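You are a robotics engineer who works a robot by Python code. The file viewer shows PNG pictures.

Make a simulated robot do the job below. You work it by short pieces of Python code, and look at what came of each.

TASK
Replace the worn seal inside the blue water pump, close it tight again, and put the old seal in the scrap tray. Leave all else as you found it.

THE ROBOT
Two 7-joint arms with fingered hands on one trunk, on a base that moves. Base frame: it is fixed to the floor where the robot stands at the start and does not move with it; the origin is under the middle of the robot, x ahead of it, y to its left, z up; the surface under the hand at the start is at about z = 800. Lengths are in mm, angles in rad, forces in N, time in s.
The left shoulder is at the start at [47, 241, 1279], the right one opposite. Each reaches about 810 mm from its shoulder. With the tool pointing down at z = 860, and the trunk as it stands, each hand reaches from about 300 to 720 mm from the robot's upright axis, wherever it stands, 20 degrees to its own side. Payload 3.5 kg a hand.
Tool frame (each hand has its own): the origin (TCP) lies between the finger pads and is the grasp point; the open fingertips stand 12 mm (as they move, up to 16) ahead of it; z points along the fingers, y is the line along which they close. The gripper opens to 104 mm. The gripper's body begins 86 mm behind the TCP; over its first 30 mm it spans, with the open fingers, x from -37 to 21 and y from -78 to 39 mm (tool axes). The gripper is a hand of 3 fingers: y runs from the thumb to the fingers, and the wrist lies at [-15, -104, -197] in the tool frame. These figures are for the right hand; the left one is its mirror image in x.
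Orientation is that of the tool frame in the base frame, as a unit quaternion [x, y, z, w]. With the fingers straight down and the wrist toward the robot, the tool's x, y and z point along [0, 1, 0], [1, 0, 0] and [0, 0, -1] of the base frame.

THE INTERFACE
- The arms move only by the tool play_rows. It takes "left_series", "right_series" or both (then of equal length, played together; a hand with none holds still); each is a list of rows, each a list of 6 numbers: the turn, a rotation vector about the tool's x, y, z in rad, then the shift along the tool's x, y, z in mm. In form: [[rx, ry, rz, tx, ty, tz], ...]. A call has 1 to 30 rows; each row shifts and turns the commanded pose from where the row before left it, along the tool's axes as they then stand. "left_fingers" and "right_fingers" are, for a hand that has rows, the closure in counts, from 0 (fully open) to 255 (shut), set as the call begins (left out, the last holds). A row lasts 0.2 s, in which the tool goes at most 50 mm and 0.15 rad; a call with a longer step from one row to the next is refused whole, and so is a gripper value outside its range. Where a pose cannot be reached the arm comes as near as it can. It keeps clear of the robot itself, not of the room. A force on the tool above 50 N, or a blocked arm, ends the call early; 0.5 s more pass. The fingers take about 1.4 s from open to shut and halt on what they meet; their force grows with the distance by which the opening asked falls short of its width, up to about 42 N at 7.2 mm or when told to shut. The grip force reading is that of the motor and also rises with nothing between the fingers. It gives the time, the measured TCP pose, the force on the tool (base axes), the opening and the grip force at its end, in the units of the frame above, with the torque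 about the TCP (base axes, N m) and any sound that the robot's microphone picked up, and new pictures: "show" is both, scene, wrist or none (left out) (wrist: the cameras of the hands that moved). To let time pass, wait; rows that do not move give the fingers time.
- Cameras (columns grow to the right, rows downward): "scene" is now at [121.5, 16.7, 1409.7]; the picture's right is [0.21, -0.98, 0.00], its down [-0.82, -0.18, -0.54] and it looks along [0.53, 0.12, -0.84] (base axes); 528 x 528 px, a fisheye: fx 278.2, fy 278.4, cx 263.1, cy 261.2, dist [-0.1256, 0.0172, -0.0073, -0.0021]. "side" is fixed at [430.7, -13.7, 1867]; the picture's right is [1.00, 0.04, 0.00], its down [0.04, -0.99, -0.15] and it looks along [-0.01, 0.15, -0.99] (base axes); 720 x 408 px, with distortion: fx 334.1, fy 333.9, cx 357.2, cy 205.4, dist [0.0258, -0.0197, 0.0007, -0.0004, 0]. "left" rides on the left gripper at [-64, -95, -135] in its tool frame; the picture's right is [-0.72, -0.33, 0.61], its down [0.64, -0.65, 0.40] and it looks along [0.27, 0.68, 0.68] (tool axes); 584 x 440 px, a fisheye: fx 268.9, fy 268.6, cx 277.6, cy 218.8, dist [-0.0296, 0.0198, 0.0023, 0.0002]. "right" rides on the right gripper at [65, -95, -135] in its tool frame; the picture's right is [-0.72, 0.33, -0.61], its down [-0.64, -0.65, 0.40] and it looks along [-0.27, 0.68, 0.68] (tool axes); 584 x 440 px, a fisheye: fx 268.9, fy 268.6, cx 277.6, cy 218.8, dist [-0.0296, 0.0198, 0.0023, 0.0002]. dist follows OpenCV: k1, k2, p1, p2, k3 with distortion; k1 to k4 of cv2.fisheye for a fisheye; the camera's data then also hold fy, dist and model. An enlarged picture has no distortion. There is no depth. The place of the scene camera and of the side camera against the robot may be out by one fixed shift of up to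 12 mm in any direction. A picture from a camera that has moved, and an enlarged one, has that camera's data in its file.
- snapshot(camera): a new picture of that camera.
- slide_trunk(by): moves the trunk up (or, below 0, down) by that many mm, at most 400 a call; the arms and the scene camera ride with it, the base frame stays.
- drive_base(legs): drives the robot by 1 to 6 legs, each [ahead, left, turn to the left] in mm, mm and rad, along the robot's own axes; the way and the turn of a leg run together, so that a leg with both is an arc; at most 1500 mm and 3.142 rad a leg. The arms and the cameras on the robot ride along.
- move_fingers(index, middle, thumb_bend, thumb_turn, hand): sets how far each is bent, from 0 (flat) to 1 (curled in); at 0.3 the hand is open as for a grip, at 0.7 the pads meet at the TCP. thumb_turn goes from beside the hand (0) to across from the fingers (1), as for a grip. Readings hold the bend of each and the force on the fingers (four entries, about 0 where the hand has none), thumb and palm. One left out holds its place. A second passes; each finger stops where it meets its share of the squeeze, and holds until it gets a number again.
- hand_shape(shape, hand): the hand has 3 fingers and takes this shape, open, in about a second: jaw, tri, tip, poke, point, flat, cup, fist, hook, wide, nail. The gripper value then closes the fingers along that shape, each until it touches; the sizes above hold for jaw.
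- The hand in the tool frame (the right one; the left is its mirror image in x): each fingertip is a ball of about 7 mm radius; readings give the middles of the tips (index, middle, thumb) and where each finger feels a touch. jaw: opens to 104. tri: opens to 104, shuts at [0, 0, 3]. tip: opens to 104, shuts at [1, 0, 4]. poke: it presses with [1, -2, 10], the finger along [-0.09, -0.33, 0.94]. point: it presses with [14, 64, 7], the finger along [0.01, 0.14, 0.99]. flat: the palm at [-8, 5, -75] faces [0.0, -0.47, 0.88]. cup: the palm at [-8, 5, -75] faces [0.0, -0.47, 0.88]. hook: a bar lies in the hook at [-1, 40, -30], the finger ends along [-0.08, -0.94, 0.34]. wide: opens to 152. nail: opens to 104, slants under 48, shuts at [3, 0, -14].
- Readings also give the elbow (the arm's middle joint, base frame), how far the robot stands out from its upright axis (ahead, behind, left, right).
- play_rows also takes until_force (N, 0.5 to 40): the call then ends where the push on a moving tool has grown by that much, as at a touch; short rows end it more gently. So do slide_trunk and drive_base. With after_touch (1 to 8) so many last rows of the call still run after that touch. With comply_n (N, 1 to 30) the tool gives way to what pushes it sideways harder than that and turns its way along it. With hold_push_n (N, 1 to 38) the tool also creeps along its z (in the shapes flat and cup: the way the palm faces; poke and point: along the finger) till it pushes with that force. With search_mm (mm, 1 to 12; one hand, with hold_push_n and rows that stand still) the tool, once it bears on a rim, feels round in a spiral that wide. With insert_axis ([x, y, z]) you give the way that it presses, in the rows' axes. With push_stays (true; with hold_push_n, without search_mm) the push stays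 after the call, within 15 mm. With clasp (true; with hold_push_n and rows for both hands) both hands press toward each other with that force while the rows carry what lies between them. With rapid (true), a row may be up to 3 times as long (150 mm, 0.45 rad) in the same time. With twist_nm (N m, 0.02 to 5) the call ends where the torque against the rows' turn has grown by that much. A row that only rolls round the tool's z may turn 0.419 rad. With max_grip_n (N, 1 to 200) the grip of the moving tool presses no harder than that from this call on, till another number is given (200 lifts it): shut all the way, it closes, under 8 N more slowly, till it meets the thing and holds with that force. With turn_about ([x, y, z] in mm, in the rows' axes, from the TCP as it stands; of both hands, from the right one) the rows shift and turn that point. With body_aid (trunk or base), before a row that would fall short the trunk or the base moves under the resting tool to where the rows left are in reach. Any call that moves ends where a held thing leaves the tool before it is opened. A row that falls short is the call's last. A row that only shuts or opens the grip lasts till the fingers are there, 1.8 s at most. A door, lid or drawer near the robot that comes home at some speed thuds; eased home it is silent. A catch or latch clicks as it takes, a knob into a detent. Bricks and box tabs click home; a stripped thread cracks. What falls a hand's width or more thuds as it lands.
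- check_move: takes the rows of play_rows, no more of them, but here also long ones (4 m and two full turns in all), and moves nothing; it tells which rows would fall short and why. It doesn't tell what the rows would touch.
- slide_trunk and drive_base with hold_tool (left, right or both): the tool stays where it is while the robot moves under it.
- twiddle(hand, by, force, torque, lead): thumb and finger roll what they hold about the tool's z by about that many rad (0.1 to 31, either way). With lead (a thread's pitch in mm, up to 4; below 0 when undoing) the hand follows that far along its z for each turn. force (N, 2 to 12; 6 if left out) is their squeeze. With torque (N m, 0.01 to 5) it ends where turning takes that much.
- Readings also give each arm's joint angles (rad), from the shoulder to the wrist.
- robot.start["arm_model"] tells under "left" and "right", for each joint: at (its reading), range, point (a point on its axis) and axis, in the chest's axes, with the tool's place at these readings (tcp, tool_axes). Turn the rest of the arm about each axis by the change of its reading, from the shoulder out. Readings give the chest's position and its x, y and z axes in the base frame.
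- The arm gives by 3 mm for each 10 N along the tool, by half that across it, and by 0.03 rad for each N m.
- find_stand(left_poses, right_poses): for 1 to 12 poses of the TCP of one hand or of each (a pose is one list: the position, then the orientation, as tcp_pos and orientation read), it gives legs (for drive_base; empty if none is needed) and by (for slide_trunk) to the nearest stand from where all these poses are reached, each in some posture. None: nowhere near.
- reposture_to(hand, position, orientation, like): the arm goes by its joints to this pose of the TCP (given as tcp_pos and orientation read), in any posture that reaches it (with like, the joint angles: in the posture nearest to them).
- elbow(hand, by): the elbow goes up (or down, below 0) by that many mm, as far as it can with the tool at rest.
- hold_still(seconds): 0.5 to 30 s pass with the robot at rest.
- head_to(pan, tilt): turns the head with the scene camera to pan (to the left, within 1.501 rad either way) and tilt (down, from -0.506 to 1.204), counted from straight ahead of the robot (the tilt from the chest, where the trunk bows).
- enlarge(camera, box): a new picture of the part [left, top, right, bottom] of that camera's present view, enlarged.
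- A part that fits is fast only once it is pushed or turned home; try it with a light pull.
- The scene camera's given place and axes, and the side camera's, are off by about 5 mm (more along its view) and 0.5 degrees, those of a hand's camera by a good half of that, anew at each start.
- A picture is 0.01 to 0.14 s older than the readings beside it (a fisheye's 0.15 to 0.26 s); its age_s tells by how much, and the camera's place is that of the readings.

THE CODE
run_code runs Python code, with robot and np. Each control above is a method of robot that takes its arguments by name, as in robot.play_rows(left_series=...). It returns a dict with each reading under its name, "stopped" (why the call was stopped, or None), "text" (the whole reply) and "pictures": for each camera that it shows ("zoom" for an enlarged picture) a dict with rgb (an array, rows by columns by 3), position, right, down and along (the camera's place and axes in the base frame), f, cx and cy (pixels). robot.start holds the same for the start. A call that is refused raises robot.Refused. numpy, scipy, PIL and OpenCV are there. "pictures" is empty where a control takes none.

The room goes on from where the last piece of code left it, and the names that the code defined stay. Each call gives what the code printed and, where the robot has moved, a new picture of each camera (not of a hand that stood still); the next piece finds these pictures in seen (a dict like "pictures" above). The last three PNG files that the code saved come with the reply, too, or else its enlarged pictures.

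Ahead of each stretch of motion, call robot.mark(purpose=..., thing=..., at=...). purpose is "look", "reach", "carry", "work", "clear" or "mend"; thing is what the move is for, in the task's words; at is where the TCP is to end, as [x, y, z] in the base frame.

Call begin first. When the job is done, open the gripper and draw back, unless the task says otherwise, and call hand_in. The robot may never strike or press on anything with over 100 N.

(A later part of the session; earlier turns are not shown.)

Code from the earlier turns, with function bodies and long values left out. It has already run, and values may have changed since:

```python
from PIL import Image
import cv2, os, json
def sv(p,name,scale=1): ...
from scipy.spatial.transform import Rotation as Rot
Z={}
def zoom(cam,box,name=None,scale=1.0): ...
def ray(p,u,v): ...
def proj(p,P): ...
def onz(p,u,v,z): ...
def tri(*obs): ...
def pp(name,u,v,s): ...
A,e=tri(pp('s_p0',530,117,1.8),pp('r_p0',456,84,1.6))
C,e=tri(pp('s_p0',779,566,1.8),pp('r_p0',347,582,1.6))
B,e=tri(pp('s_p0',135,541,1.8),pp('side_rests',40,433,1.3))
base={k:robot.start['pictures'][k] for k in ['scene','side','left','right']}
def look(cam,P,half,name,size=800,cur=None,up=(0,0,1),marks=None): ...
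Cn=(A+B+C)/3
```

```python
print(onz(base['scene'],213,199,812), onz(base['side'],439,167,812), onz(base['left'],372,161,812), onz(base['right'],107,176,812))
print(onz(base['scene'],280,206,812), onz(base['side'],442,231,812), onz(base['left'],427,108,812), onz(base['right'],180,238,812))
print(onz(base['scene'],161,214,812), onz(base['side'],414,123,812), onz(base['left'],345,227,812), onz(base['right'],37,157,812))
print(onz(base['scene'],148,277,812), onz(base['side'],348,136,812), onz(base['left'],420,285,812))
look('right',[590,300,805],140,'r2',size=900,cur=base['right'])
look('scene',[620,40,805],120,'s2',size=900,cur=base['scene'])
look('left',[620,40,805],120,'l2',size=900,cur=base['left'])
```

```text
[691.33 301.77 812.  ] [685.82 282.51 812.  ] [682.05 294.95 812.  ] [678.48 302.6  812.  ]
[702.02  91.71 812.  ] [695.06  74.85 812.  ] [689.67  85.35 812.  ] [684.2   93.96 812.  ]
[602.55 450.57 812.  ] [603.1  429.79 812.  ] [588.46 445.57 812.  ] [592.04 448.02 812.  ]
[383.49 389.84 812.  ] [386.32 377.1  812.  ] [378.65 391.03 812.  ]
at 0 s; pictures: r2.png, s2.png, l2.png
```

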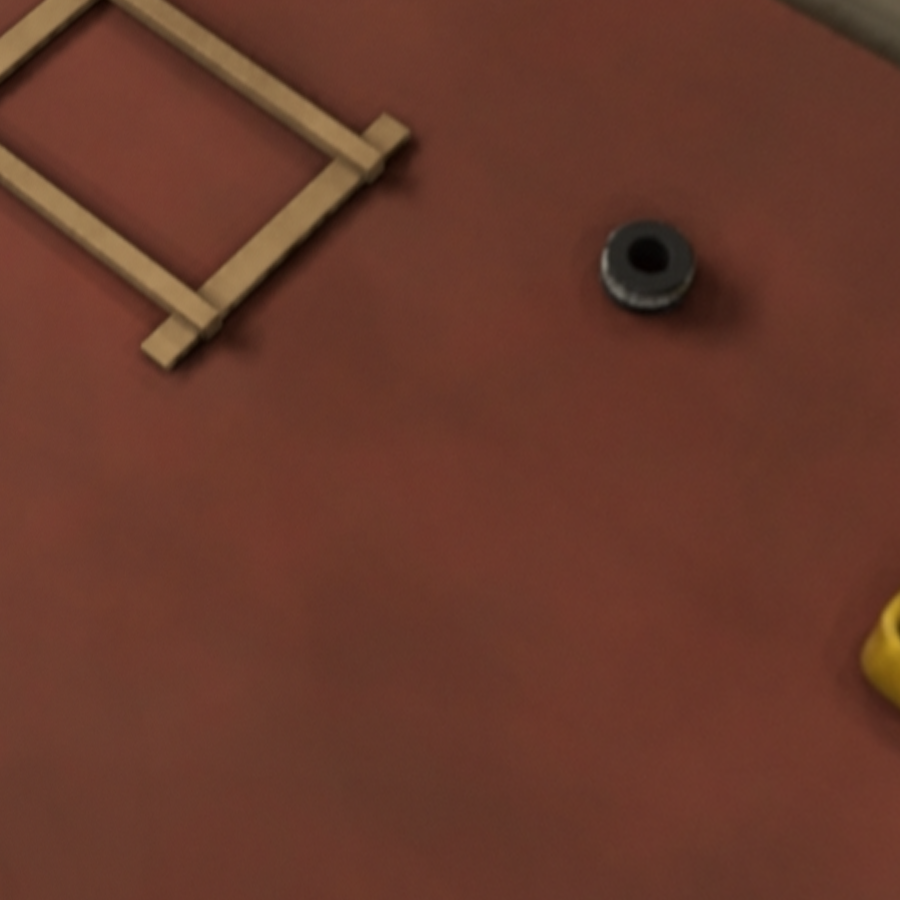

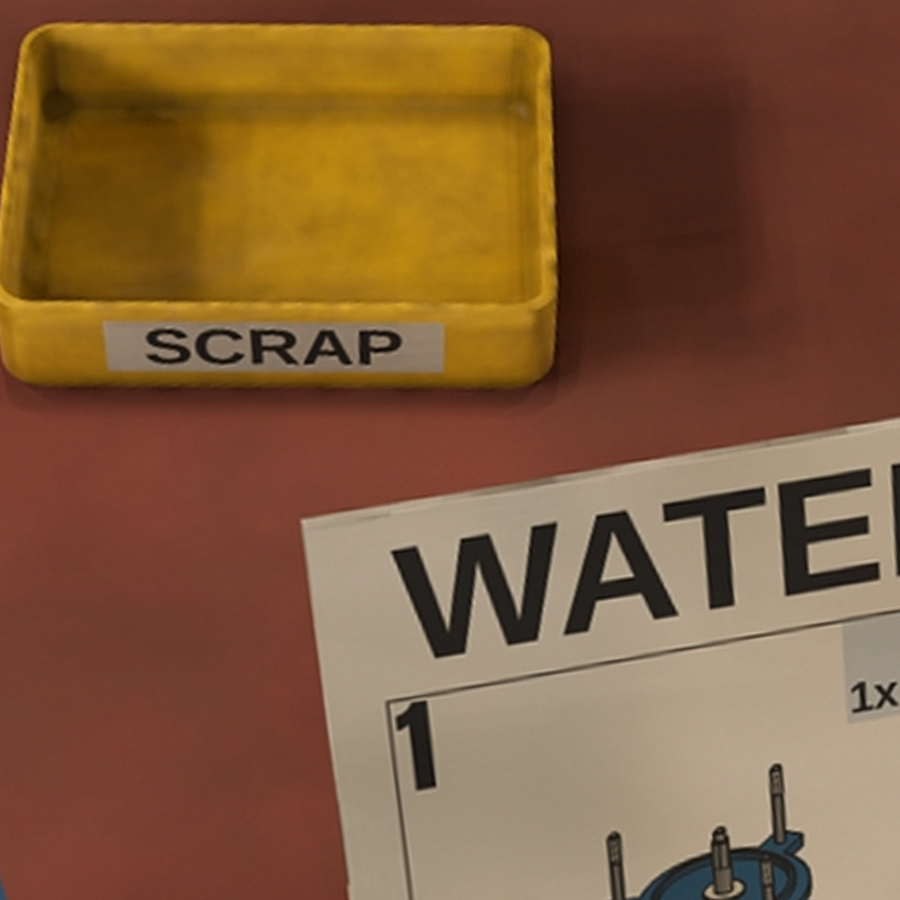

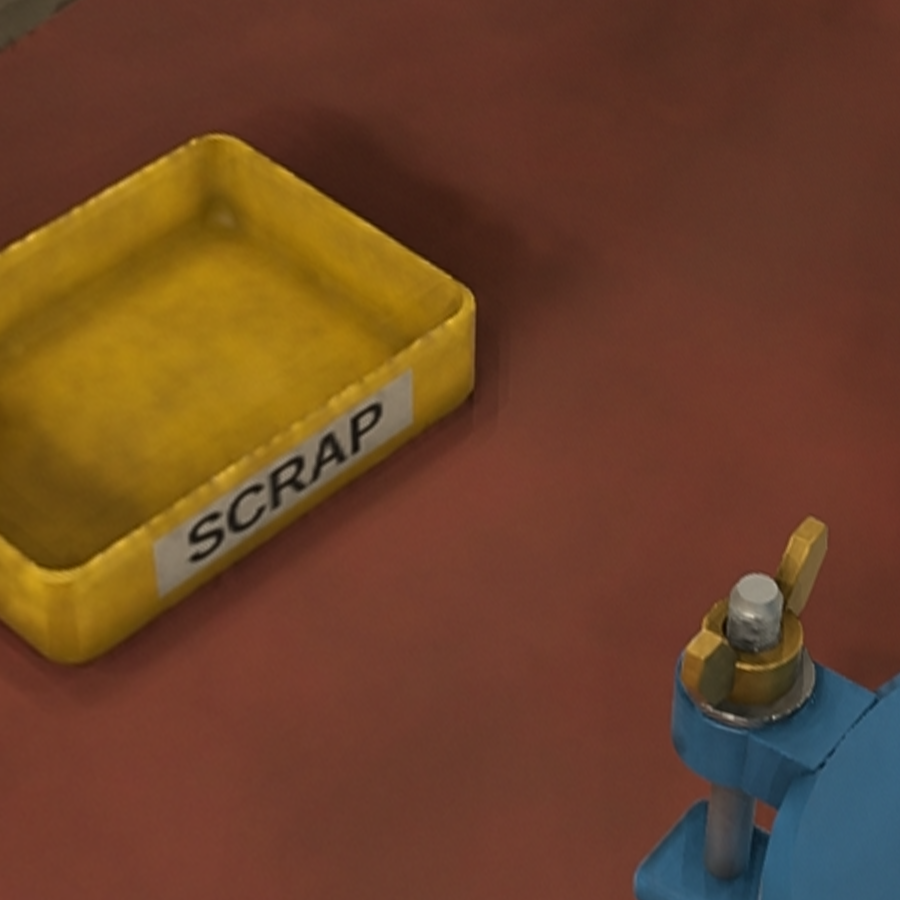

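```python
from scipy.optimize import least_squares
OBS=[]  # (cam, pid, origin, Rcam, dir_in_cam, sigma_rad, shot id)
def camR(p):
    if 'Rc' in p: return p['Rc']
    M=np.stack([p['right'],p['down'],p['along']],1); U,_,V=np.linalg.svd(M); return U@V
for n,c in [('l1','left'),('l2','left'),('r1','right'),('r2','right'),('sd1','side'),('s2','scene')]: Z[n]['Rc']=camR(base[c])
def obs(cam,pid,p,u,v,sig=0.001):
    o,d=ray(p,u,v); R=camR(p); OBS.append((cam,pid,o,R,R.T@d,sig))
def ob(cam,name,s,pts,sig=0.0008):
    for pid,(u,v) in pts.items(): obs(cam,pid,*pp(name,u,v,s),sig=sig)
ob('scene','s_rests',1.6,dict(fLf=(244,91),fLn=(162,266),fRf=(479,109),fRn=(415,288),bf=(290,402),bn=(181,776),seal=(673,100)))
ob('side','side_rests',1.3,dict(fLn=(495,87),fLf=(682,75),fRn=(512,273),fRf=(703,261),bn=(104,266),bf=(391,228),seal=(734,413)))
ob('left','left_rests',1.5,dict(fRf=(198,263),fRn=(320,367),fLf=(68,393),fLn=(165,513),bf=(362,492),bn=(713,777),seal=(301,136)))
ob('right','r2',1,dict(fRf=(399,122),fRn=(154,355),seal=(648,255)))
ob('scene','s_p0',1.8,dict(A=(530,117),B=(135,541),C=(779,566)))
ob('left','l1',1,dict(B=(490,611)),0.002); ob('left','l2',1,dict(A=(757,587)))
ob('side','sd1',1,dict(B=(223,551),C=(676,492)))
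ob('right','r1',1,dict(C=(148,394),A=(600,574)))
CAMS=['scene','side','left','right']
PRI={'scene':(0.009,8.),'side':(0.009,8.),'left':(0.005,2.),'right':(0.005,2.)}
CAL={c:np.zeros(6) for c in CAMS}; PT={}
def bundle(extra=None,verbose=True):
    ids=sorted({o[1] for o in OBS})
    x0=[CAL[c] for c in CAMS]
    for i in ids:
        if i not in PT:
            A_=np.zeros((3,3)); b=np.zeros(3)
            for c,pid,o,R,d,s in OBS:
                if pid==i: dd=R@d; M=np.eye(3)-np.outer(dd,dd); A_+=M; b+=M@o
            PT[i]=np.linalg.solve(A_+1e-9*np.eye(3),b)
        x0.append(PT[i])
    x0=np.concatenate(x0)
    def res(x):
        cal={c:x[6*k:6*k+6] for k,c in enumerate(CAMS)}
        dR={c:Rot.from_rotvec(cal[c][:3]).as_matrix() for c in CAMS}
        P={i:x[24+3*k:27+3*k] for k,i in enumerate(ids)}
        r=[]
        for c,pid,o,R,d,s in OBS:
            q=(R@dR[c]).T@(P[pid]-o-R@cal[c][3:]); q/=np.linalg.norm(q)
            r.append((q-d)/s)
        for c in CAMS: r.append(cal[c][:3]/PRI[c][0]); r.append(cal[c][3:]/PRI[c][1])
        if extra: r.append(np.array(extra(P)))
        return np.concatenate(r)
    s=least_squares(res,x0,x_scale='jac')
    for k,c in enumerate(CAMS): CAL[c]=s.x[6*k:6*k+6]
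    cov=np.linalg.pinv(s.jac.T@s.jac); sd=np.sqrt(np.diag(cov))
    for k,i in enumerate(ids):
        PT[i]=s.x[24+3*k:27+3*k]
        if verbose: print(i,PT[i],sd[24+3*k:27+3*k])
    if verbose:
        for c in CAMS: print(c,CAL[c][:3]*1000,CAL[c][3:])
        rr=s.fun[:3*len(OBS)].reshape(-1,3); n=np.linalg.norm(rr,axis=1)
        print('rms',np.sqrt((n**2).mean()),[(OBS[i][0],OBS[i][1],round(n[i],1)) for i in np.argsort(-n)[:5]])
def ex(P):
    return [(P['A'][2]-P['B'][2])/0.1,(P['A'][2]-P['C'][2])/0.1,(P['bf'][2]-P['bn'][2])/0.2]+[(P['fLf'][2]-P[k][2])/0.3 for k in('fLn','fRf','fRn')]
bundle(ex)
for a,b in ['AB','BC','CA']: print(np.linalg.norm(PT[a]-PT[b]))
```

```text
A [ 410.26  173.59 1018.14] [1.78 1.79 2.98]
B [ 292.33  218.6  1018.14] [1.71 1.78 2.98]
C [ 312.49   94.   1018.14] [1.75 2.01 2.98]
bf [468.99 409.59 813.1 ] [2.52 2.69 4.99]
bn [295.2  377.15 813.09] [2.03 2.45 4.99]
fLf [648.8  517.85 809.22] [3.89 3.61 5.14]
fLn [531.77 505.38 809.2 ] [2.99 3.41 5.15]
fRf [661.73 395.72 809.18] [3.85 2.81 5.14]
fRn [544.48 383.07 809.27] [2.94 2.62 5.13]
seal [677.77 296.57 820.02] [3.93 2.43 5.12]
scene [-7.34  8.58  8.69] [-12.35   1.99   4.27]
side [ 7.32 -0.58 -0.33] [-5.95 -9.63  5.58]
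left [ 1.6  -4.36  3.85] [ 0.18  0.74 -2.26]
right [-1.39  0.32 -6.36] [ 1.31 -0.74  2.48]
rms 0.6409172715604683 [('side', 'bn', np.float64(1.3)), ('scene', 'fLn', np.float64(1.2)), ('side', 'bf', np.float64(1.0)), ('left', 'fLn', np.float64(0.9)), ('right', 'seal', np.float64(0.9))]
126.23114018399818
126.21784301987047
126.07043019060582
at 0 s; pictures: none, as the robot has not moved
```

```python
def corr(cam,p):
    q=dict(p); R=camR(p); dR=Rot.from_rotvec(CAL[cam][:3]).as_matrix(); W=R@dR@R.T
    q['raw']=p
    q['position']=np.array(p['position'])+R@CAL[cam][3:]
    for k in('right','down','along'): q[k]=W@np.array(p[k])
    return q
def look(cam,P,half,name,size=800,cur=None,up=(0,0,1),marks=None,circles=None,save=True):
    p0=cur if cur is not None else robot.snapshot(camera=cam)['pictures'][cam]
    pc=corr(cam,p0)
    P=np.array(P,float); o=pc['position']; a=P-o; D=np.linalg.norm(a); a/=D
    upv=np.array(up,float)
    if abs(a@upv)>0.97: upv=np.array([1.,0,0])
    r=np.cross(a,upv); r/=np.linalg.norm(r); d=np.cross(a,r)
    pts=[P+r*half*i+d*half*j for i in(-1,0,1) for j in(-1,0,1)]
    uv=proj(pc,pts); H,W=p0['rgb'].shape[:2]
    box=[max(0,np.floor(uv[:,0].min())),max(0,np.floor(uv[:,1].min())),min(W,np.ceil(uv[:,0].max())),min(H,np.ceil(uv[:,1].max()))]
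    z0=robot.enlarge(camera=cam,box=[int(b) for b in box])['pictures']['zoom']
    z=corr(cam,z0)
    f=size/2*D/half; c=(size-1)/2
    uu,vv=np.meshgrid(np.arange(size),np.arange(size))
    dirs=((uu-c)/f)[...,None]*r+((vv-c)/f)[...,None]*d+a
    m=proj(z,dirs.reshape(-1,3)+z['position']).reshape(size,size,2).astype(np.float32)
    img=cv2.remap(np.asarray(z['rgb']).astype(np.uint8),m[...,0],m[...,1],cv2.INTER_CUBIC)
    q={'rgb':img,'position':z['position'],'right':r,'down':d,'along':a,'f':f,'cx':c,'cy':c,'cam':cam,'z0':z0,'zc':z}
    Z[name]=q
    if save: draw(name,marks,circles)
    return q
def draw(name,marks=None,circles=None,lines=None,gain=1.0,out=None):
    q=Z[name]; im=np.clip(q['rgb'].astype(float)*gain,0,255).astype(np.uint8).copy()
    if marks is not None:
        for M in np.atleast_2d(marks):
            u,v=proj(q,M); cv2.drawMarker(im,(int(round(u)),int(round(v))),(0,255,0),cv2.MARKER_CROSS,12,1)
    for cc in (circles or []):
        Cc,rad=cc[:2]; t=np.linspace(0,2*np.pi,48,endpoint=False)
        uv=proj(q,np.array(Cc)+rad*np.stack([np.cos(t),np.sin(t),0*t],1))
        for u,v in uv: cv2.circle(im,(int(round(u)),int(round(v))),1,cc[2] if len(cc)>2 else (0,255,0),-1)
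    for a,b in (lines or []):
        uv=proj(q,[a,b]); cv2.line(im,tuple(int(round(x)) for x in uv[0]),tuple(int(round(x)) for x in uv[1]),(0,255,255),1)
    Image.fromarray(im).save((out or name)+'.png')
    return im
def addobs(name,pts,sig=0.0008):
    q=Z[name]
    for pid,(u,v) in pts.items():
        o,d=ray(q,u,v); uv=proj(q['zc'],o+d*100); obs(q['cam'],pid,q['z0'],uv[0],uv[1],sig)
def onaxis(name,u,v,XY):
    """height at which the ray passes the vertical line through XY, and the side offset"""
    o,d=ray(Z[name],u,v); h=d[:2]/np.linalg.norm(d[:2]); w=np.array(XY[:2])-o[:2]
    t=(w@h)/np.linalg.norm(d[:2]); return round(o[2]+t*d[2],2), round(float(h[0]*w[1]-h[1]*w[0]),2)
look('scene',PT['A']-[0,0,12],30,'sA',cur=base['scene'])
look('scene',PT['C']-[0,0,12],30,'sC',cur=base['scene'])
look('left',PT['A']-[0,0,12],30,'lA',cur=base['left'])
```

```text
at 0 s; pictures: sA.png, sC.png, lA.png
```

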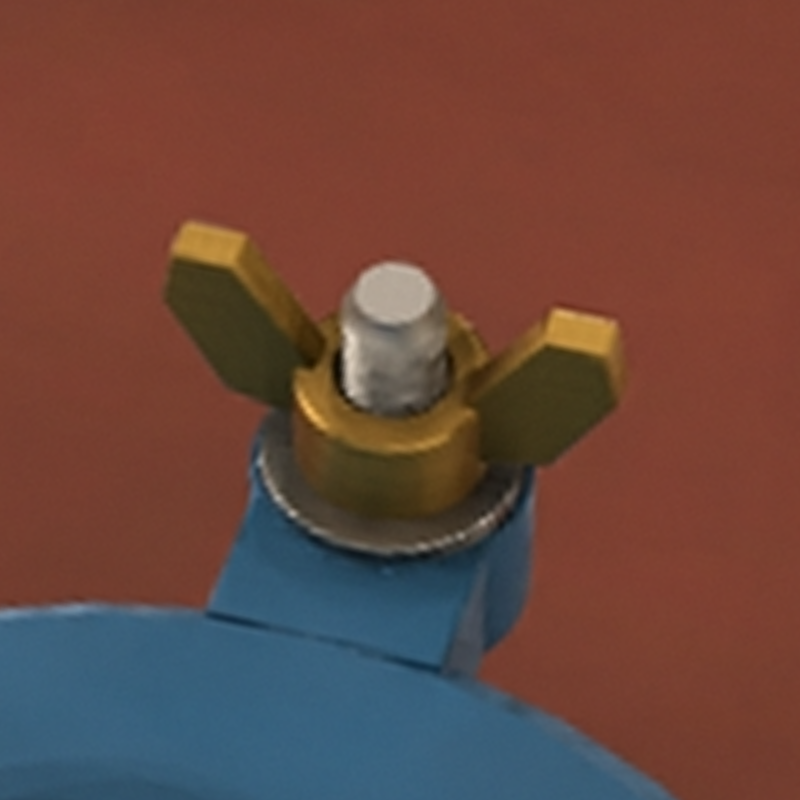

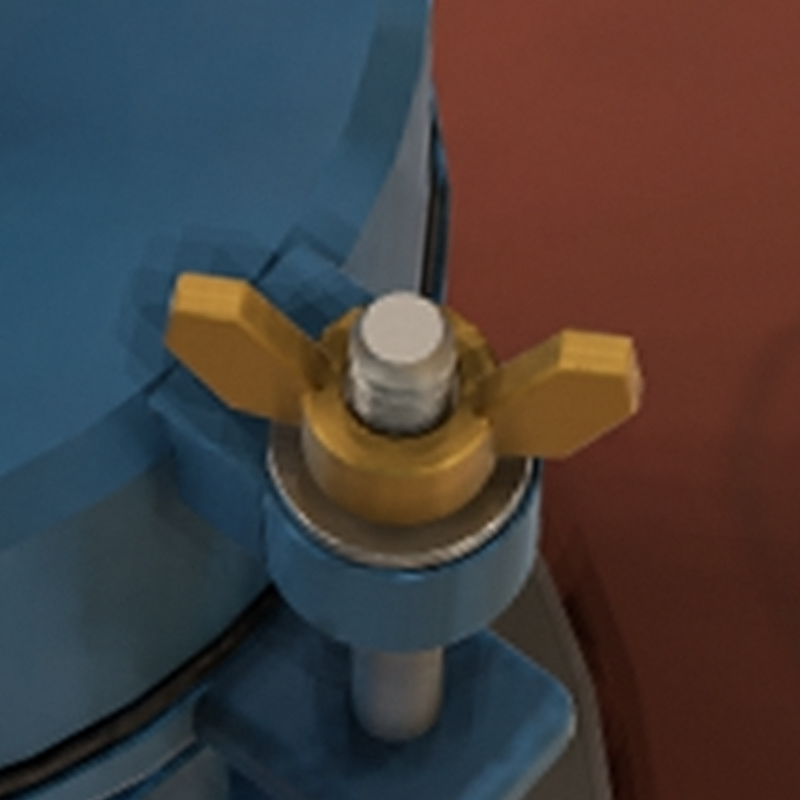

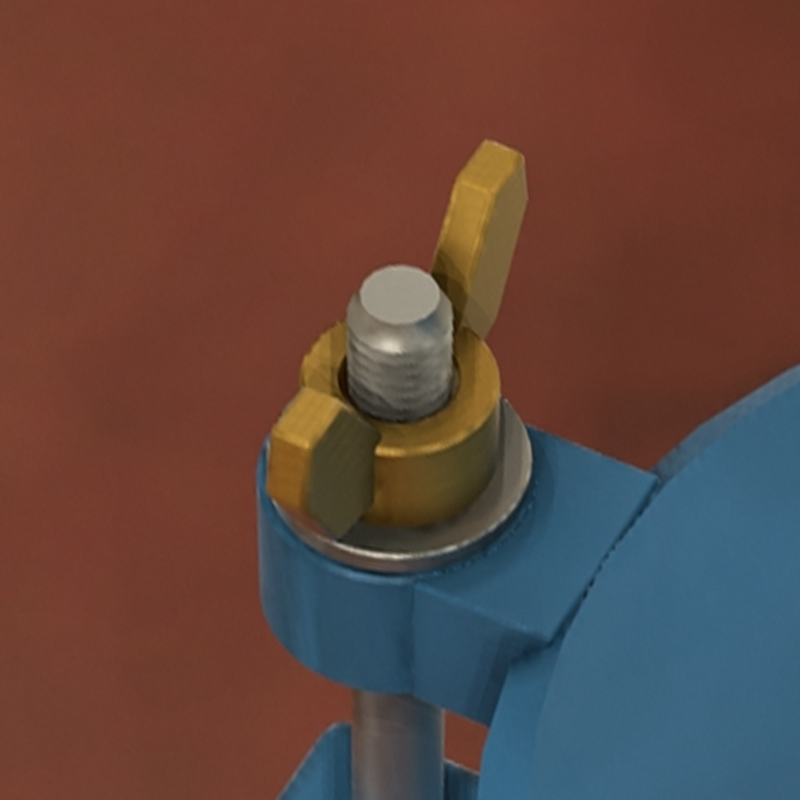

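```python
def nearedge(name,u,v,XY,rad):
    # height of a horizontal circle (centre XY, radius rad) whose nearest edge shows at (u,v)
    o,d=ray(Z[name],u,v); h=d[:2]/np.linalg.norm(d[:2]); w=np.array(XY[:2])-o[:2]
    t=(w@h-rad)/np.linalg.norm(d[:2]); return round(o[2]+t*d[2],2)
A=PT['A']
print('stud top',onaxis('lA',400,294,A))
print('hub top',nearedge('lA',400,452,A,7.5),'hub bottom',nearedge('lA',400,527,A,7.5),'washer top',nearedge('lA',400,556,A,10),'washer bot',nearedge('lA',400,574,A,10),'lug bottom',nearedge('lA',400,693,A,10.5))
for nm,pts in [('A',[('sA',212,240),('lA',311,408)]),('A2',[('sA',584,328),('lA',492,162)])]:
    X,e=tri(*[(Z[n],u,v) for n,u,v in pts]); print(nm,X,e,X-A)
PC=(PT['A']+PT['B']+PT['C'])/3; print(PC)
look('scene',PC-[0,0,40],100,'sP',size=1000,cur=base['scene'])
look('left',PT['B']-[0,0,12],30,'lB',cur=base['left'])
look('scene',PT['B']-[0,0,12],30,'sB',cur=base['scene'])
```

```text
stud top (np.float64(1017.85), 0.04)
hub top 1008.8 hub bottom 1000.21 washer top 999.82 washer bot 997.71 lug bottom 983.95
A [ 407.48  187.71 1019.99] [0.09, 0.09] [-2.78 14.12  1.85]
A2 [ 412.37  159.71 1019.33] [0.26, 0.26] [  2.11 -13.88   1.19]
[ 338.36  162.06 1018.14]
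at 0 s; pictures: sP.png, lB.png, sB.png
```

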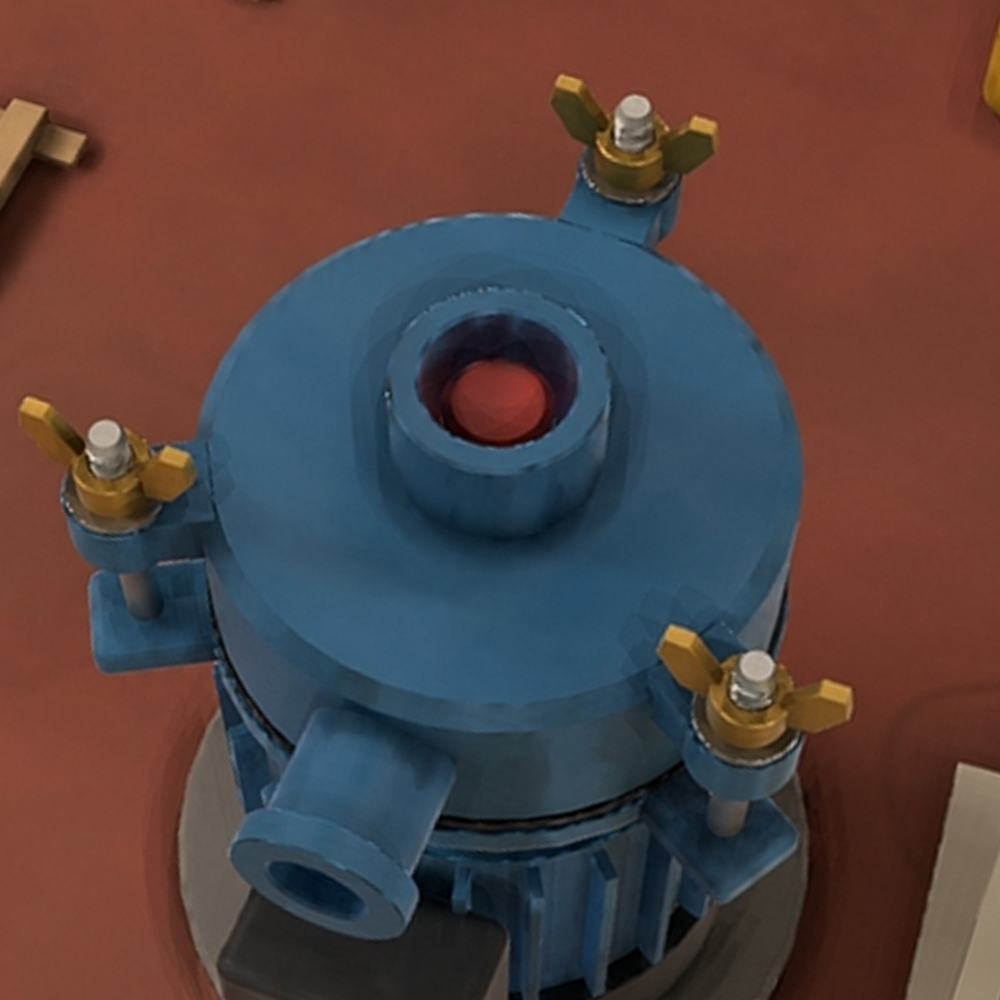

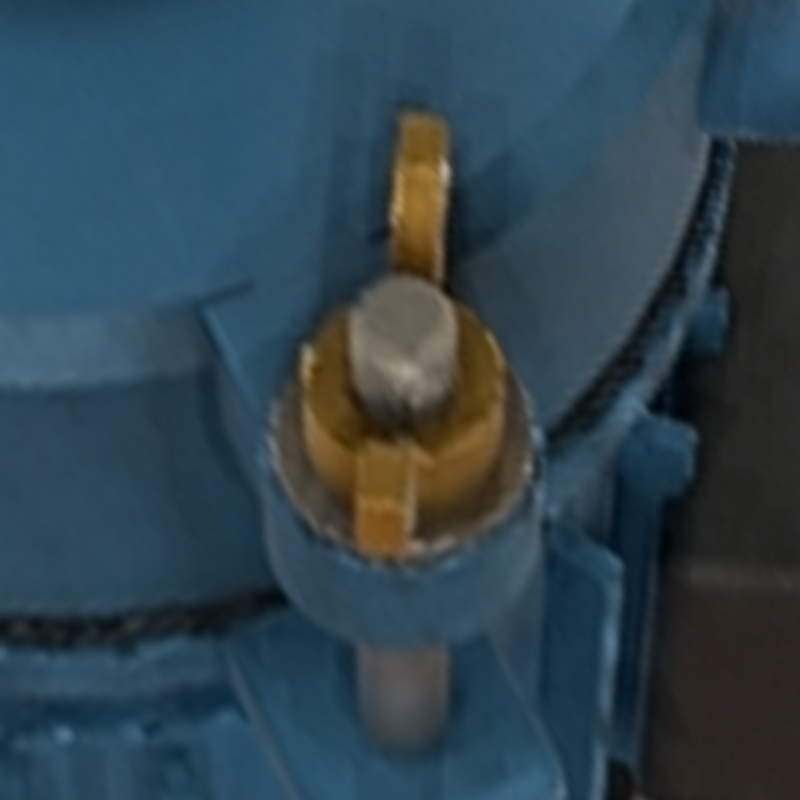

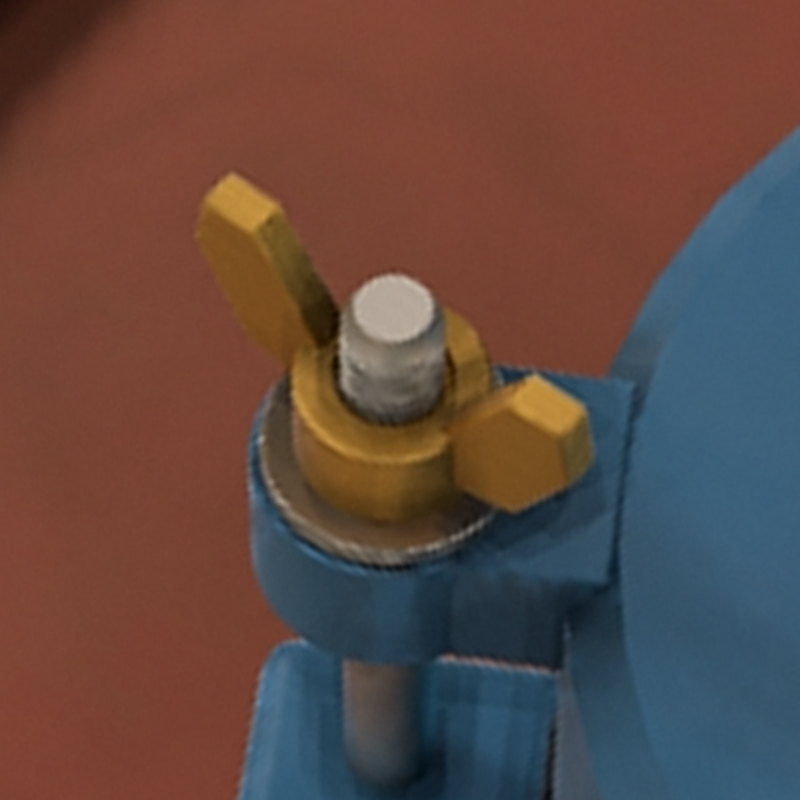

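```python
AM=robot.start['arm_model']
S=dict(robot.start)
def upd(r):
    for k,v in r.items():
        if k not in('pictures',): S[k]=v
    return r
def fk(side,q,chest=None):
    m=AM[side]; R=np.eye(3); t=np.zeros(3); pts=[]; axs=[]
    for i in range(7):
        p=np.array(m['point'][i]); a=np.array(m['axis'][i]); a/=np.linalg.norm(a)
        pts.append(R@p+t); axs.append(R@a)
        Ri=Rot.from_rotvec(a*(q[i]-m['at'][i])).as_matrix()
        t=R@(p-Ri@p)+t; R=R@Ri
    cp,cR=chest if chest else (np.array(S['chest position']),np.array(S['chest axes']).T)
    T=np.array(m['tool_axes']).T
    return cR@(R@np.array(m['tcp'])+t)+cp, cR@R@T, np.array([cR@p+cp for p in pts]), np.array([cR@a for a in axs])
P,R,pts,axs=fk('left',S['left_joint angles'])
print(P,R,pts,sep='\n')
print('joint7 in tool',R.T@(pts[6]-P),R.T@axs[6]); print('joint6 in tool',R.T@(pts[5]-P),R.T@axs[5])
def Rdown(yaw,tilt=0.):
    # yaw (deg): heading of tool y in the base frame; tilt (deg) about tool x: + brings the wrist over the TCP
    R0=np.array([[0,1,0],[1,0,0],[0,0,-1.]]).T
    return Rot.from_euler('z',yaw,degrees=True).as_matrix()@R0@Rot.from_euler('x',-tilt,degrees=True).as_matrix()
def pose(h): return np.array(S[h+'_tcp_pos'],float),Rot.from_quat(S[h+'_orientation']).as_matrix()
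def row_between(P0,R0,P1,R1): return list(Rot.from_matrix(R0.T@R1).as_rotvec())+list(R0.T@(np.array(P1)-P0))
P0,R0=pose('left')
r=robot.check_move(left_series=[row_between(P0,R0,PT['B'],Rdown(-60))]); print(r)
print(Rdown(0,20)@np.array([15,-104,-197]))
```

```text
[ 345.99  450.27 1173.53]
[[ 0.  1. -0.]
 [ 1. -0.  0.]
 [ 0. -0. -1.]]
[[  47.74  173.7  1279.09]
 [  47.74  240.7  1279.09]
 [  45.47  321.92 1239.3 ]
 [  61.48  520.57 1163.81]
 [ 127.36  520.53 1230.26]
 [ 241.62  465.34 1370.76]
 [ 274.71  465.4  1326.84]]
joint7 in tool [  15.13  -71.32 -153.31] [ 0.  -0.6 -0.8]
joint6 in tool [  15.07 -104.43 -197.22] [-0.95 -0.24  0.18]
{'stopped': None, 'text': 'left hand would fall short: row 1 (row 1: joint 4 at its end (1 is at the shoulder); short by 82.0 mm and 0.297 rad; the last pose is in reach with the trunk moved by 50.0 mm; with body_aid the robot looks for a place from which the rows are in reach)\nleft fingertips at the last pose, as now bent (base frame): [[316.0, 165.0, 1017.0], [331.0, 172.0, 1016.0], [263.0, 269.0, 1018.0]]', 'left hand would fall short': 'row 1 (row 1: joint 4 at its end (1 is at the shoulder); short by 82.0 mm and 0.297 rad; the last pose is in reach with the trunk moved by 50.0 mm; with body_aid the robot looks for a place from which the rows are in reach)', 'left fingertips at the last pose, as now bent (base frame)': [[316.0, 165.0, 1017.0], [331.0, 172.0, 1016.0], [263.0, 269.0, 1018.0]], 'pictures': {}}
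[-165.11   15.    149.55]
at 0 s; pictures: scene, side
```

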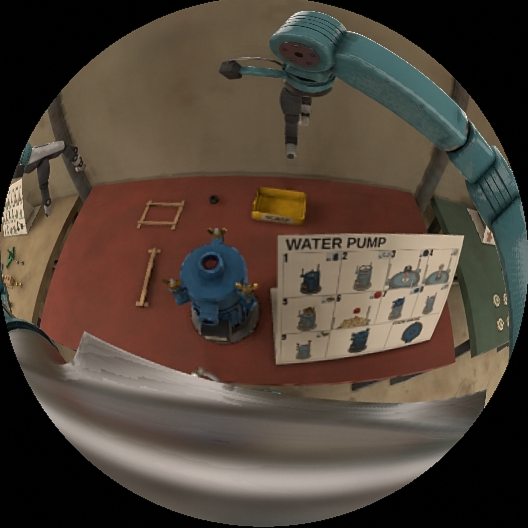

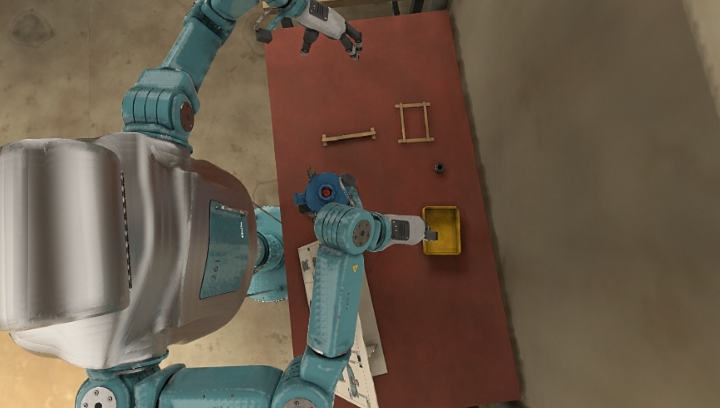

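```python
def Rdown(yaw,tilt=0.):
    R0=np.array([[0,1,0],[1,0,0],[0,0,-1.]]).T
    return Rot.from_euler('z',yaw,degrees=True).as_matrix()@R0@Rot.from_euler('x',tilt,degrees=True).as_matrix()
def fkfast(side):
    m=AM[side]; P_=np.array(m['point']); A_=np.array(m['axis']); A_/=np.linalg.norm(A_,axis=1)[:,None]
    K=np.array([[[0,-a[2],a[1]],[a[2],0,-a[0]],[-a[1],a[0],0]] for a in A_]); K2=K@K; at=np.array(m['at']); T=np.array(m['tool_axes']).T; U,_,V=np.linalg.svd(T); T=U@V; tc=np.array(m['tcp'])
    def f(q):
        R=np.eye(3); t=np.zeros(3); pts=np.zeros((7,3)); ax=np.zeros((7,3)); d=q-at
        for i in range(7):
            pts[i]=R@P_[i]+t; ax[i]=R@A_[i]
            Ri=np.eye(3)+np.sin(d[i])*K[i]+(1-np.cos(d[i]))*K2[i]
            t=R@(P_[i]-Ri@P_[i])+t; R=R@Ri
        return R@tc+t,R@T,pts,ax
    return f
FK={s:fkfast(s) for s in('left','right')}
def ik(side,P,R,q0,dz=0,dxy=(0,0),it=60,mar=0.04):
    cp=np.array(S['chest position'])+[dxy[0],dxy[1],dz]; cR=np.array(S['chest axes']).T
    Pc=cR.T@(np.array(P)-cp); Rc=cR.T@R; q=np.array(q0,float); rg=np.array(AM[side]['range']); lo=rg[:,0]+mar; hi=rg[:,1]-mar; mid=rg.mean(1); w=rg[:,1]-rg[:,0]
    for k in range(it):
        p,Rr,pts,ax=FK[side](q)
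        e=np.r_[(Pc-p)/300,cv2.Rodrigues(Rc@Rr.T)[0].ravel()]
        J=np.vstack([np.cross(ax,p-pts).T/300,ax.T])
        n=np.linalg.norm(e)
        if n<3e-4 and k>8: break
        if n>0.3: e*=0.3/n
        free=np.ones(7,bool)
        for _ in range(3):
            Jf=J*free; Ji=Jf.T@np.linalg.inv(Jf@Jf.T+1e-4*np.eye(6))
            g=-((q-mid)/(w/2))**5*0.1*free*(k<it-15)
            dq=Ji@e+(g-Ji@(Jf@g))
            bad=((q>=hi)&(dq>0))|((q<=lo)&(dq<0))
            if not (bad&free).any(): break
            free&=~bad
        q=np.clip(q+dq,lo,hi)
    p,Rr,pts,ax=FK[side](q)
    return q,np.linalg.norm(Pc-p)+300*np.linalg.norm(cv2.Rodrigues(Rc@Rr.T)[0]),(cR@pts.T).T+cp
def yawmap(side,P,dz,dxy=(0,0),tilt=0):
    out={}
    q00=ik(side,P,Rdown(0,tilt),S[side+'_joint angles'],dz,dxy)[0]
    for sgn in(1,-1):
        q=q00
        for y in range(0,181,15):
            q,e,pts=ik(side,P,Rdown(sgn*y,tilt),q,dz,dxy,it=40); out[sgn*y]=e<1.5
    return ''.join(('#' if out[y] else '.')+('|' if y in(-15,0) else '') for y in range(-180,181,15))
T={'A':PT['A']-[0,0,10],'B':PT['B']-[0,0,10],'C':PT['C']-[0,0,10],'ctrHi':PC+[0,0,60],'ctrLo':PC-[0,0,55],'barN':[330,383,815],'barF':[440,404,815],'frame':[597,450,830],'seal':[678,297,812],'tray':[670,100,830],'t1':[520,250,812]}
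for dz in(0,100,200):
    print('dz',dz)
    for k,P in T.items(): print(f'{k:6s}',yawmap('left',P,dz), yawmap('right',P,dz) if k in('A','B','C','ctrLo','ctrHi','tray','t1') else '')
```

```text
dz 0
A      ############|#|#####....... ............|#|########....
B      ########....|.|............ ............|.|.#####......
C      ########....|.|.##......... ..........##|#|############
ctrHi  .########...|.|............ ............|#|##########..
ctrLo  ##########..|.|.###........ ............|#|##########..
barN   ############|#|############ 
barF   .....#######|#|############ 
frame  ...........#|#|#####....... 
seal   ............|.|............ 
tray   ............|.|............ ............|.|............
t1     ......######|#|#######..... ............|.|............
dz 100
A      ############|#|#####....... ............|#|########....
B      ##########..|.|..####...... ............|.|.########...
C      ############|#|####........ #........###|#|############
ctrHi  ##########..|.|.###........ ............|#|##########..
ctrLo  ############|#|######...... ............|#|#########...
barN   ############|#|############ 
barF   ........####|#|########.... 
frame  ............|.|............ 
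seal   ............|.|............ 
tray   ............|.|............ ............|.|............
t1     ........####|#|#####....... ............|.|............
dz 200
A      ############|#|#######..... ............|.|######......
B      ############|#|#######..... ............|.|.#######....
C      ############|#|######...... .........###|#|###########.
ctrHi  ############|#|#####....... ............|#|#########...
ctrLo  ############|#|########.... ............|#|########....
barN   ........####|#|#########... 
barF   ............|#|####........ 
frame  ............|.|............ 
seal   ............|.|............ 
tray   ............|.|............ ............|.|............
t1     ............|.|............ ............|.|............
at 0 s; pictures: none, as the robot has not moved
```

```python
def chk(poses,h='left',dz=0):
    P0,R0=pose(h); rows=[]
    for P1,R1 in poses:
        P1=np.array(P1,float)-[0,0,dz]; rows.append(row_between(P0,R0,P1,R1)); P0,R0=P1,R1
    r=robot.check_move(**{h+'_series':rows}); return r['text'].split('\n')[0]
for dz in(100,150):
  for k in 'ABC':
    P=PT[k]-[0,0,12]
    ps=[([380,330,1120+dz],Rdown(-90)),(P+[0,0,60],Rdown(-90))]+[(P,Rdown(y)) for y in(-90,-120,-150,-175,-120,-60,-45,-30,-15,0,15)]
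    print(dz,k,chk(ps,dz=dz)[:420])
P0,R0=pose('left')
look('left',P0+R0@np.array([0,0,-10]),90,'lh',size=900,cur=base['left'])
P1,R1=pose('right')
look('scene',P1+R1@np.array([0,0,-30]),70,'rh',size=900,cur=base['scene'])
print(tri((corr('scene',base['scene']),277,235),(corr('side',base['side']),318,241)))
```

```text
100 A every row is in reach
100 B left hand would fall short: row 11, 12, 13 (row 11: joint 4 at its end (1 is at the shoulder); short by 1.0 mm and 0.122 rad; the last pose is in reach with the trunk moved by 50.0 mm; with body_aid the robot looks for a place from which the rows are in reach)
100 C every row is in reach
150 A every row is in reach
150 B every row is in reach
150 C every row is in reach
(array([ 335.95,   43.28, 1125.58]), [11.42, 11.42])
at 0 s; pictures: scene, side, lh.png, rh.png
```

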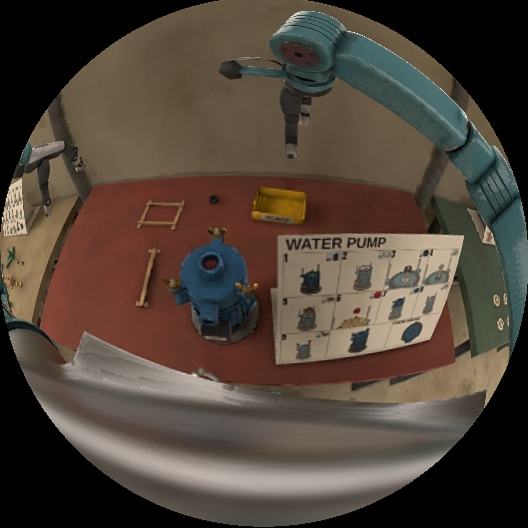

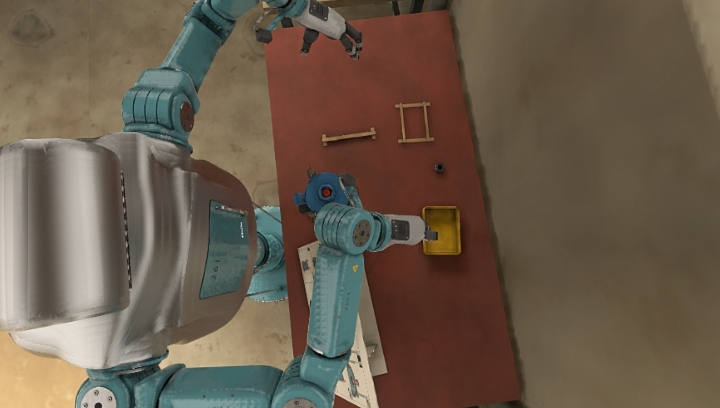

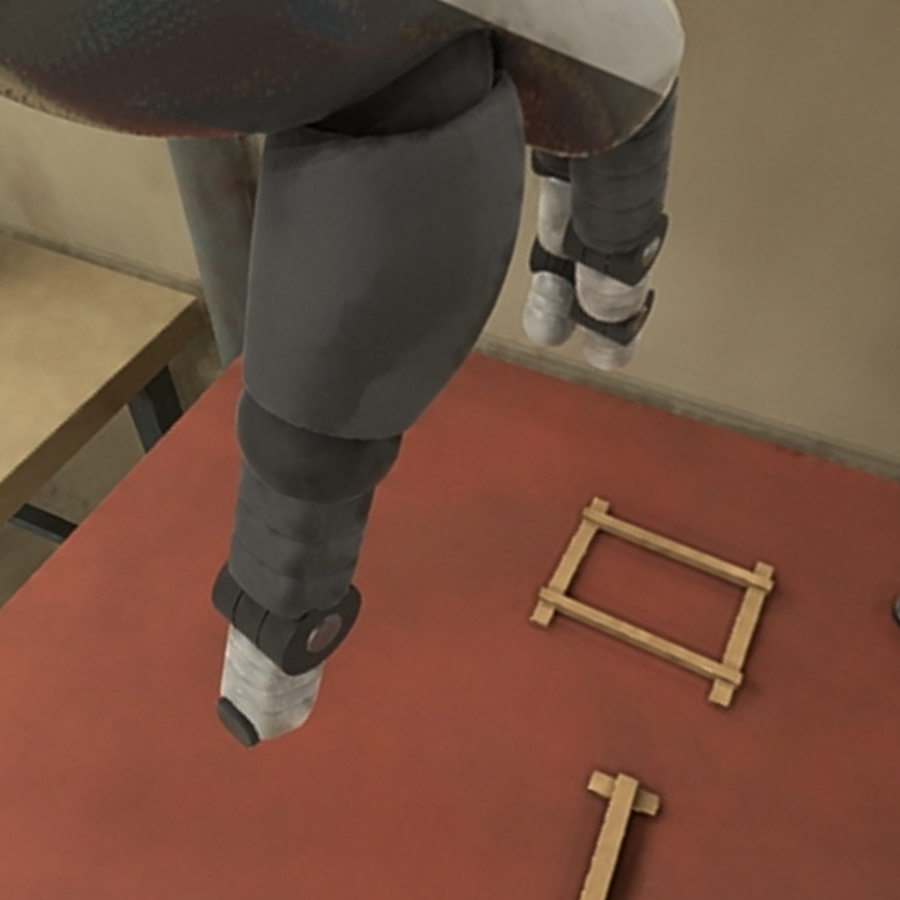

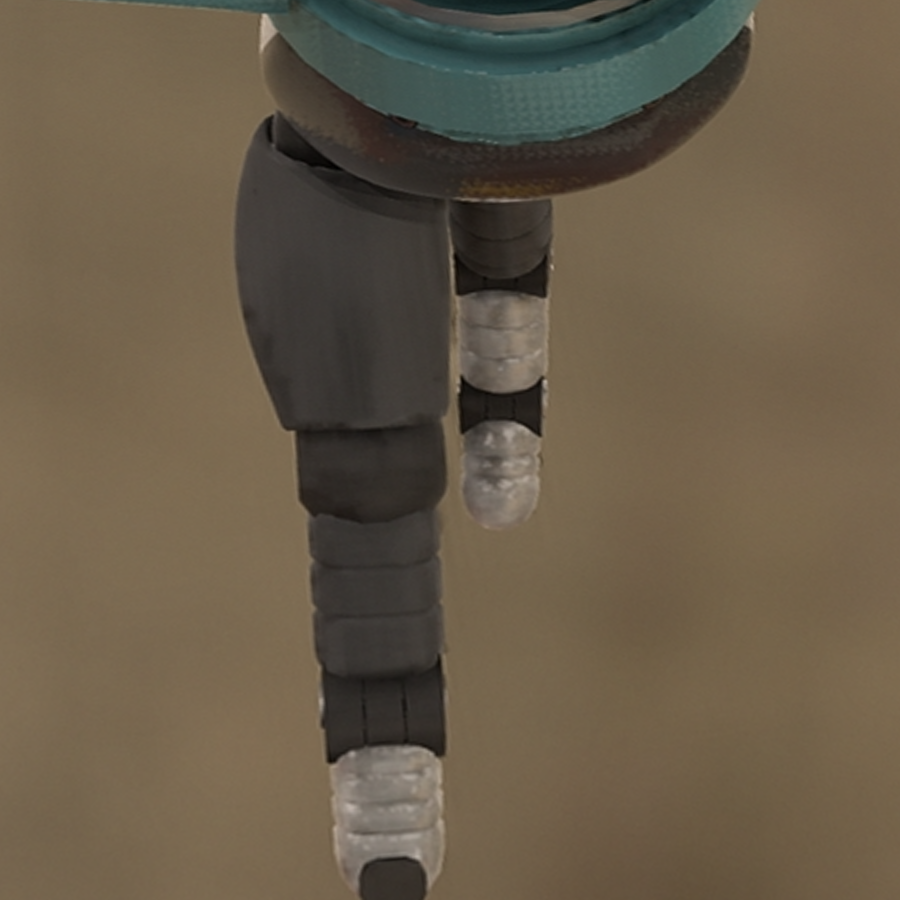

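```python
def cp_(cam,name,u,v,s=1):
    p=Z[name]; return (corr(cam,p),(u+.5)/s-.5,(v+.5)/s-.5)
TL,e=tri(cp_('scene','s2',302,519),cp_('right','r_p0',699,341,1.6)); print('board top-left',TL,e)
BL,e=tri((corr('scene',base['scene']),276,364),cp_('right','r_p0',467,629,1.6)); print('board bottom-left',BL,e)
print('plate far-left',onz(*cp_('right','r_p0',694,172,1.6),802))
print('boss top',onaxis('sP',498,381,PC),'boss bottom',nearedge('sP',498,540,PC,21.5),'casing top',nearedge('sP',498,703,PC,57),'casing side top',nearedge('sP',498,731,PC,60),'casing bottom',nearedge('sP',498,820,PC,60))
draw('sP',circles=[([PC[0],PC[1],1023],21.5),([PC[0],PC[1],1023],15),([PC[0],PC[1],1002],57),([PC[0],PC[1],998],60),([PC[0],PC[1],960],60),([PC[0],PC[1],808],83)])
q=look('side',[450,200,805],330,'sdT',size=1000,cur=base['side'],up=(1,0,0))
for u,v in[(264,25),(447,10),(290,300),(522,400)]: print(onz(corr('side',base['side']),u,v,800))
```

```text
board top-left [ 382.37   58.49 1064.72] [0.11, 0.11]
board bottom-left [237.4   21.96 812.52] [1.29, 1.29]
plate far-left [420.25  69.22 802.  ]
boss top (np.float64(1020.81), -0.28) boss bottom 999.14 casing top 1001.92 casing side top 996.58 casing bottom 956.67
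[ 68.24 794.45 800.  ]
[709.14 876.33 800.  ]
[ 222.07 -135.68  800.  ]
[ 920.38 -392.11  800.  ]
at 0 s; pictures: sP.png, sdT.png
```

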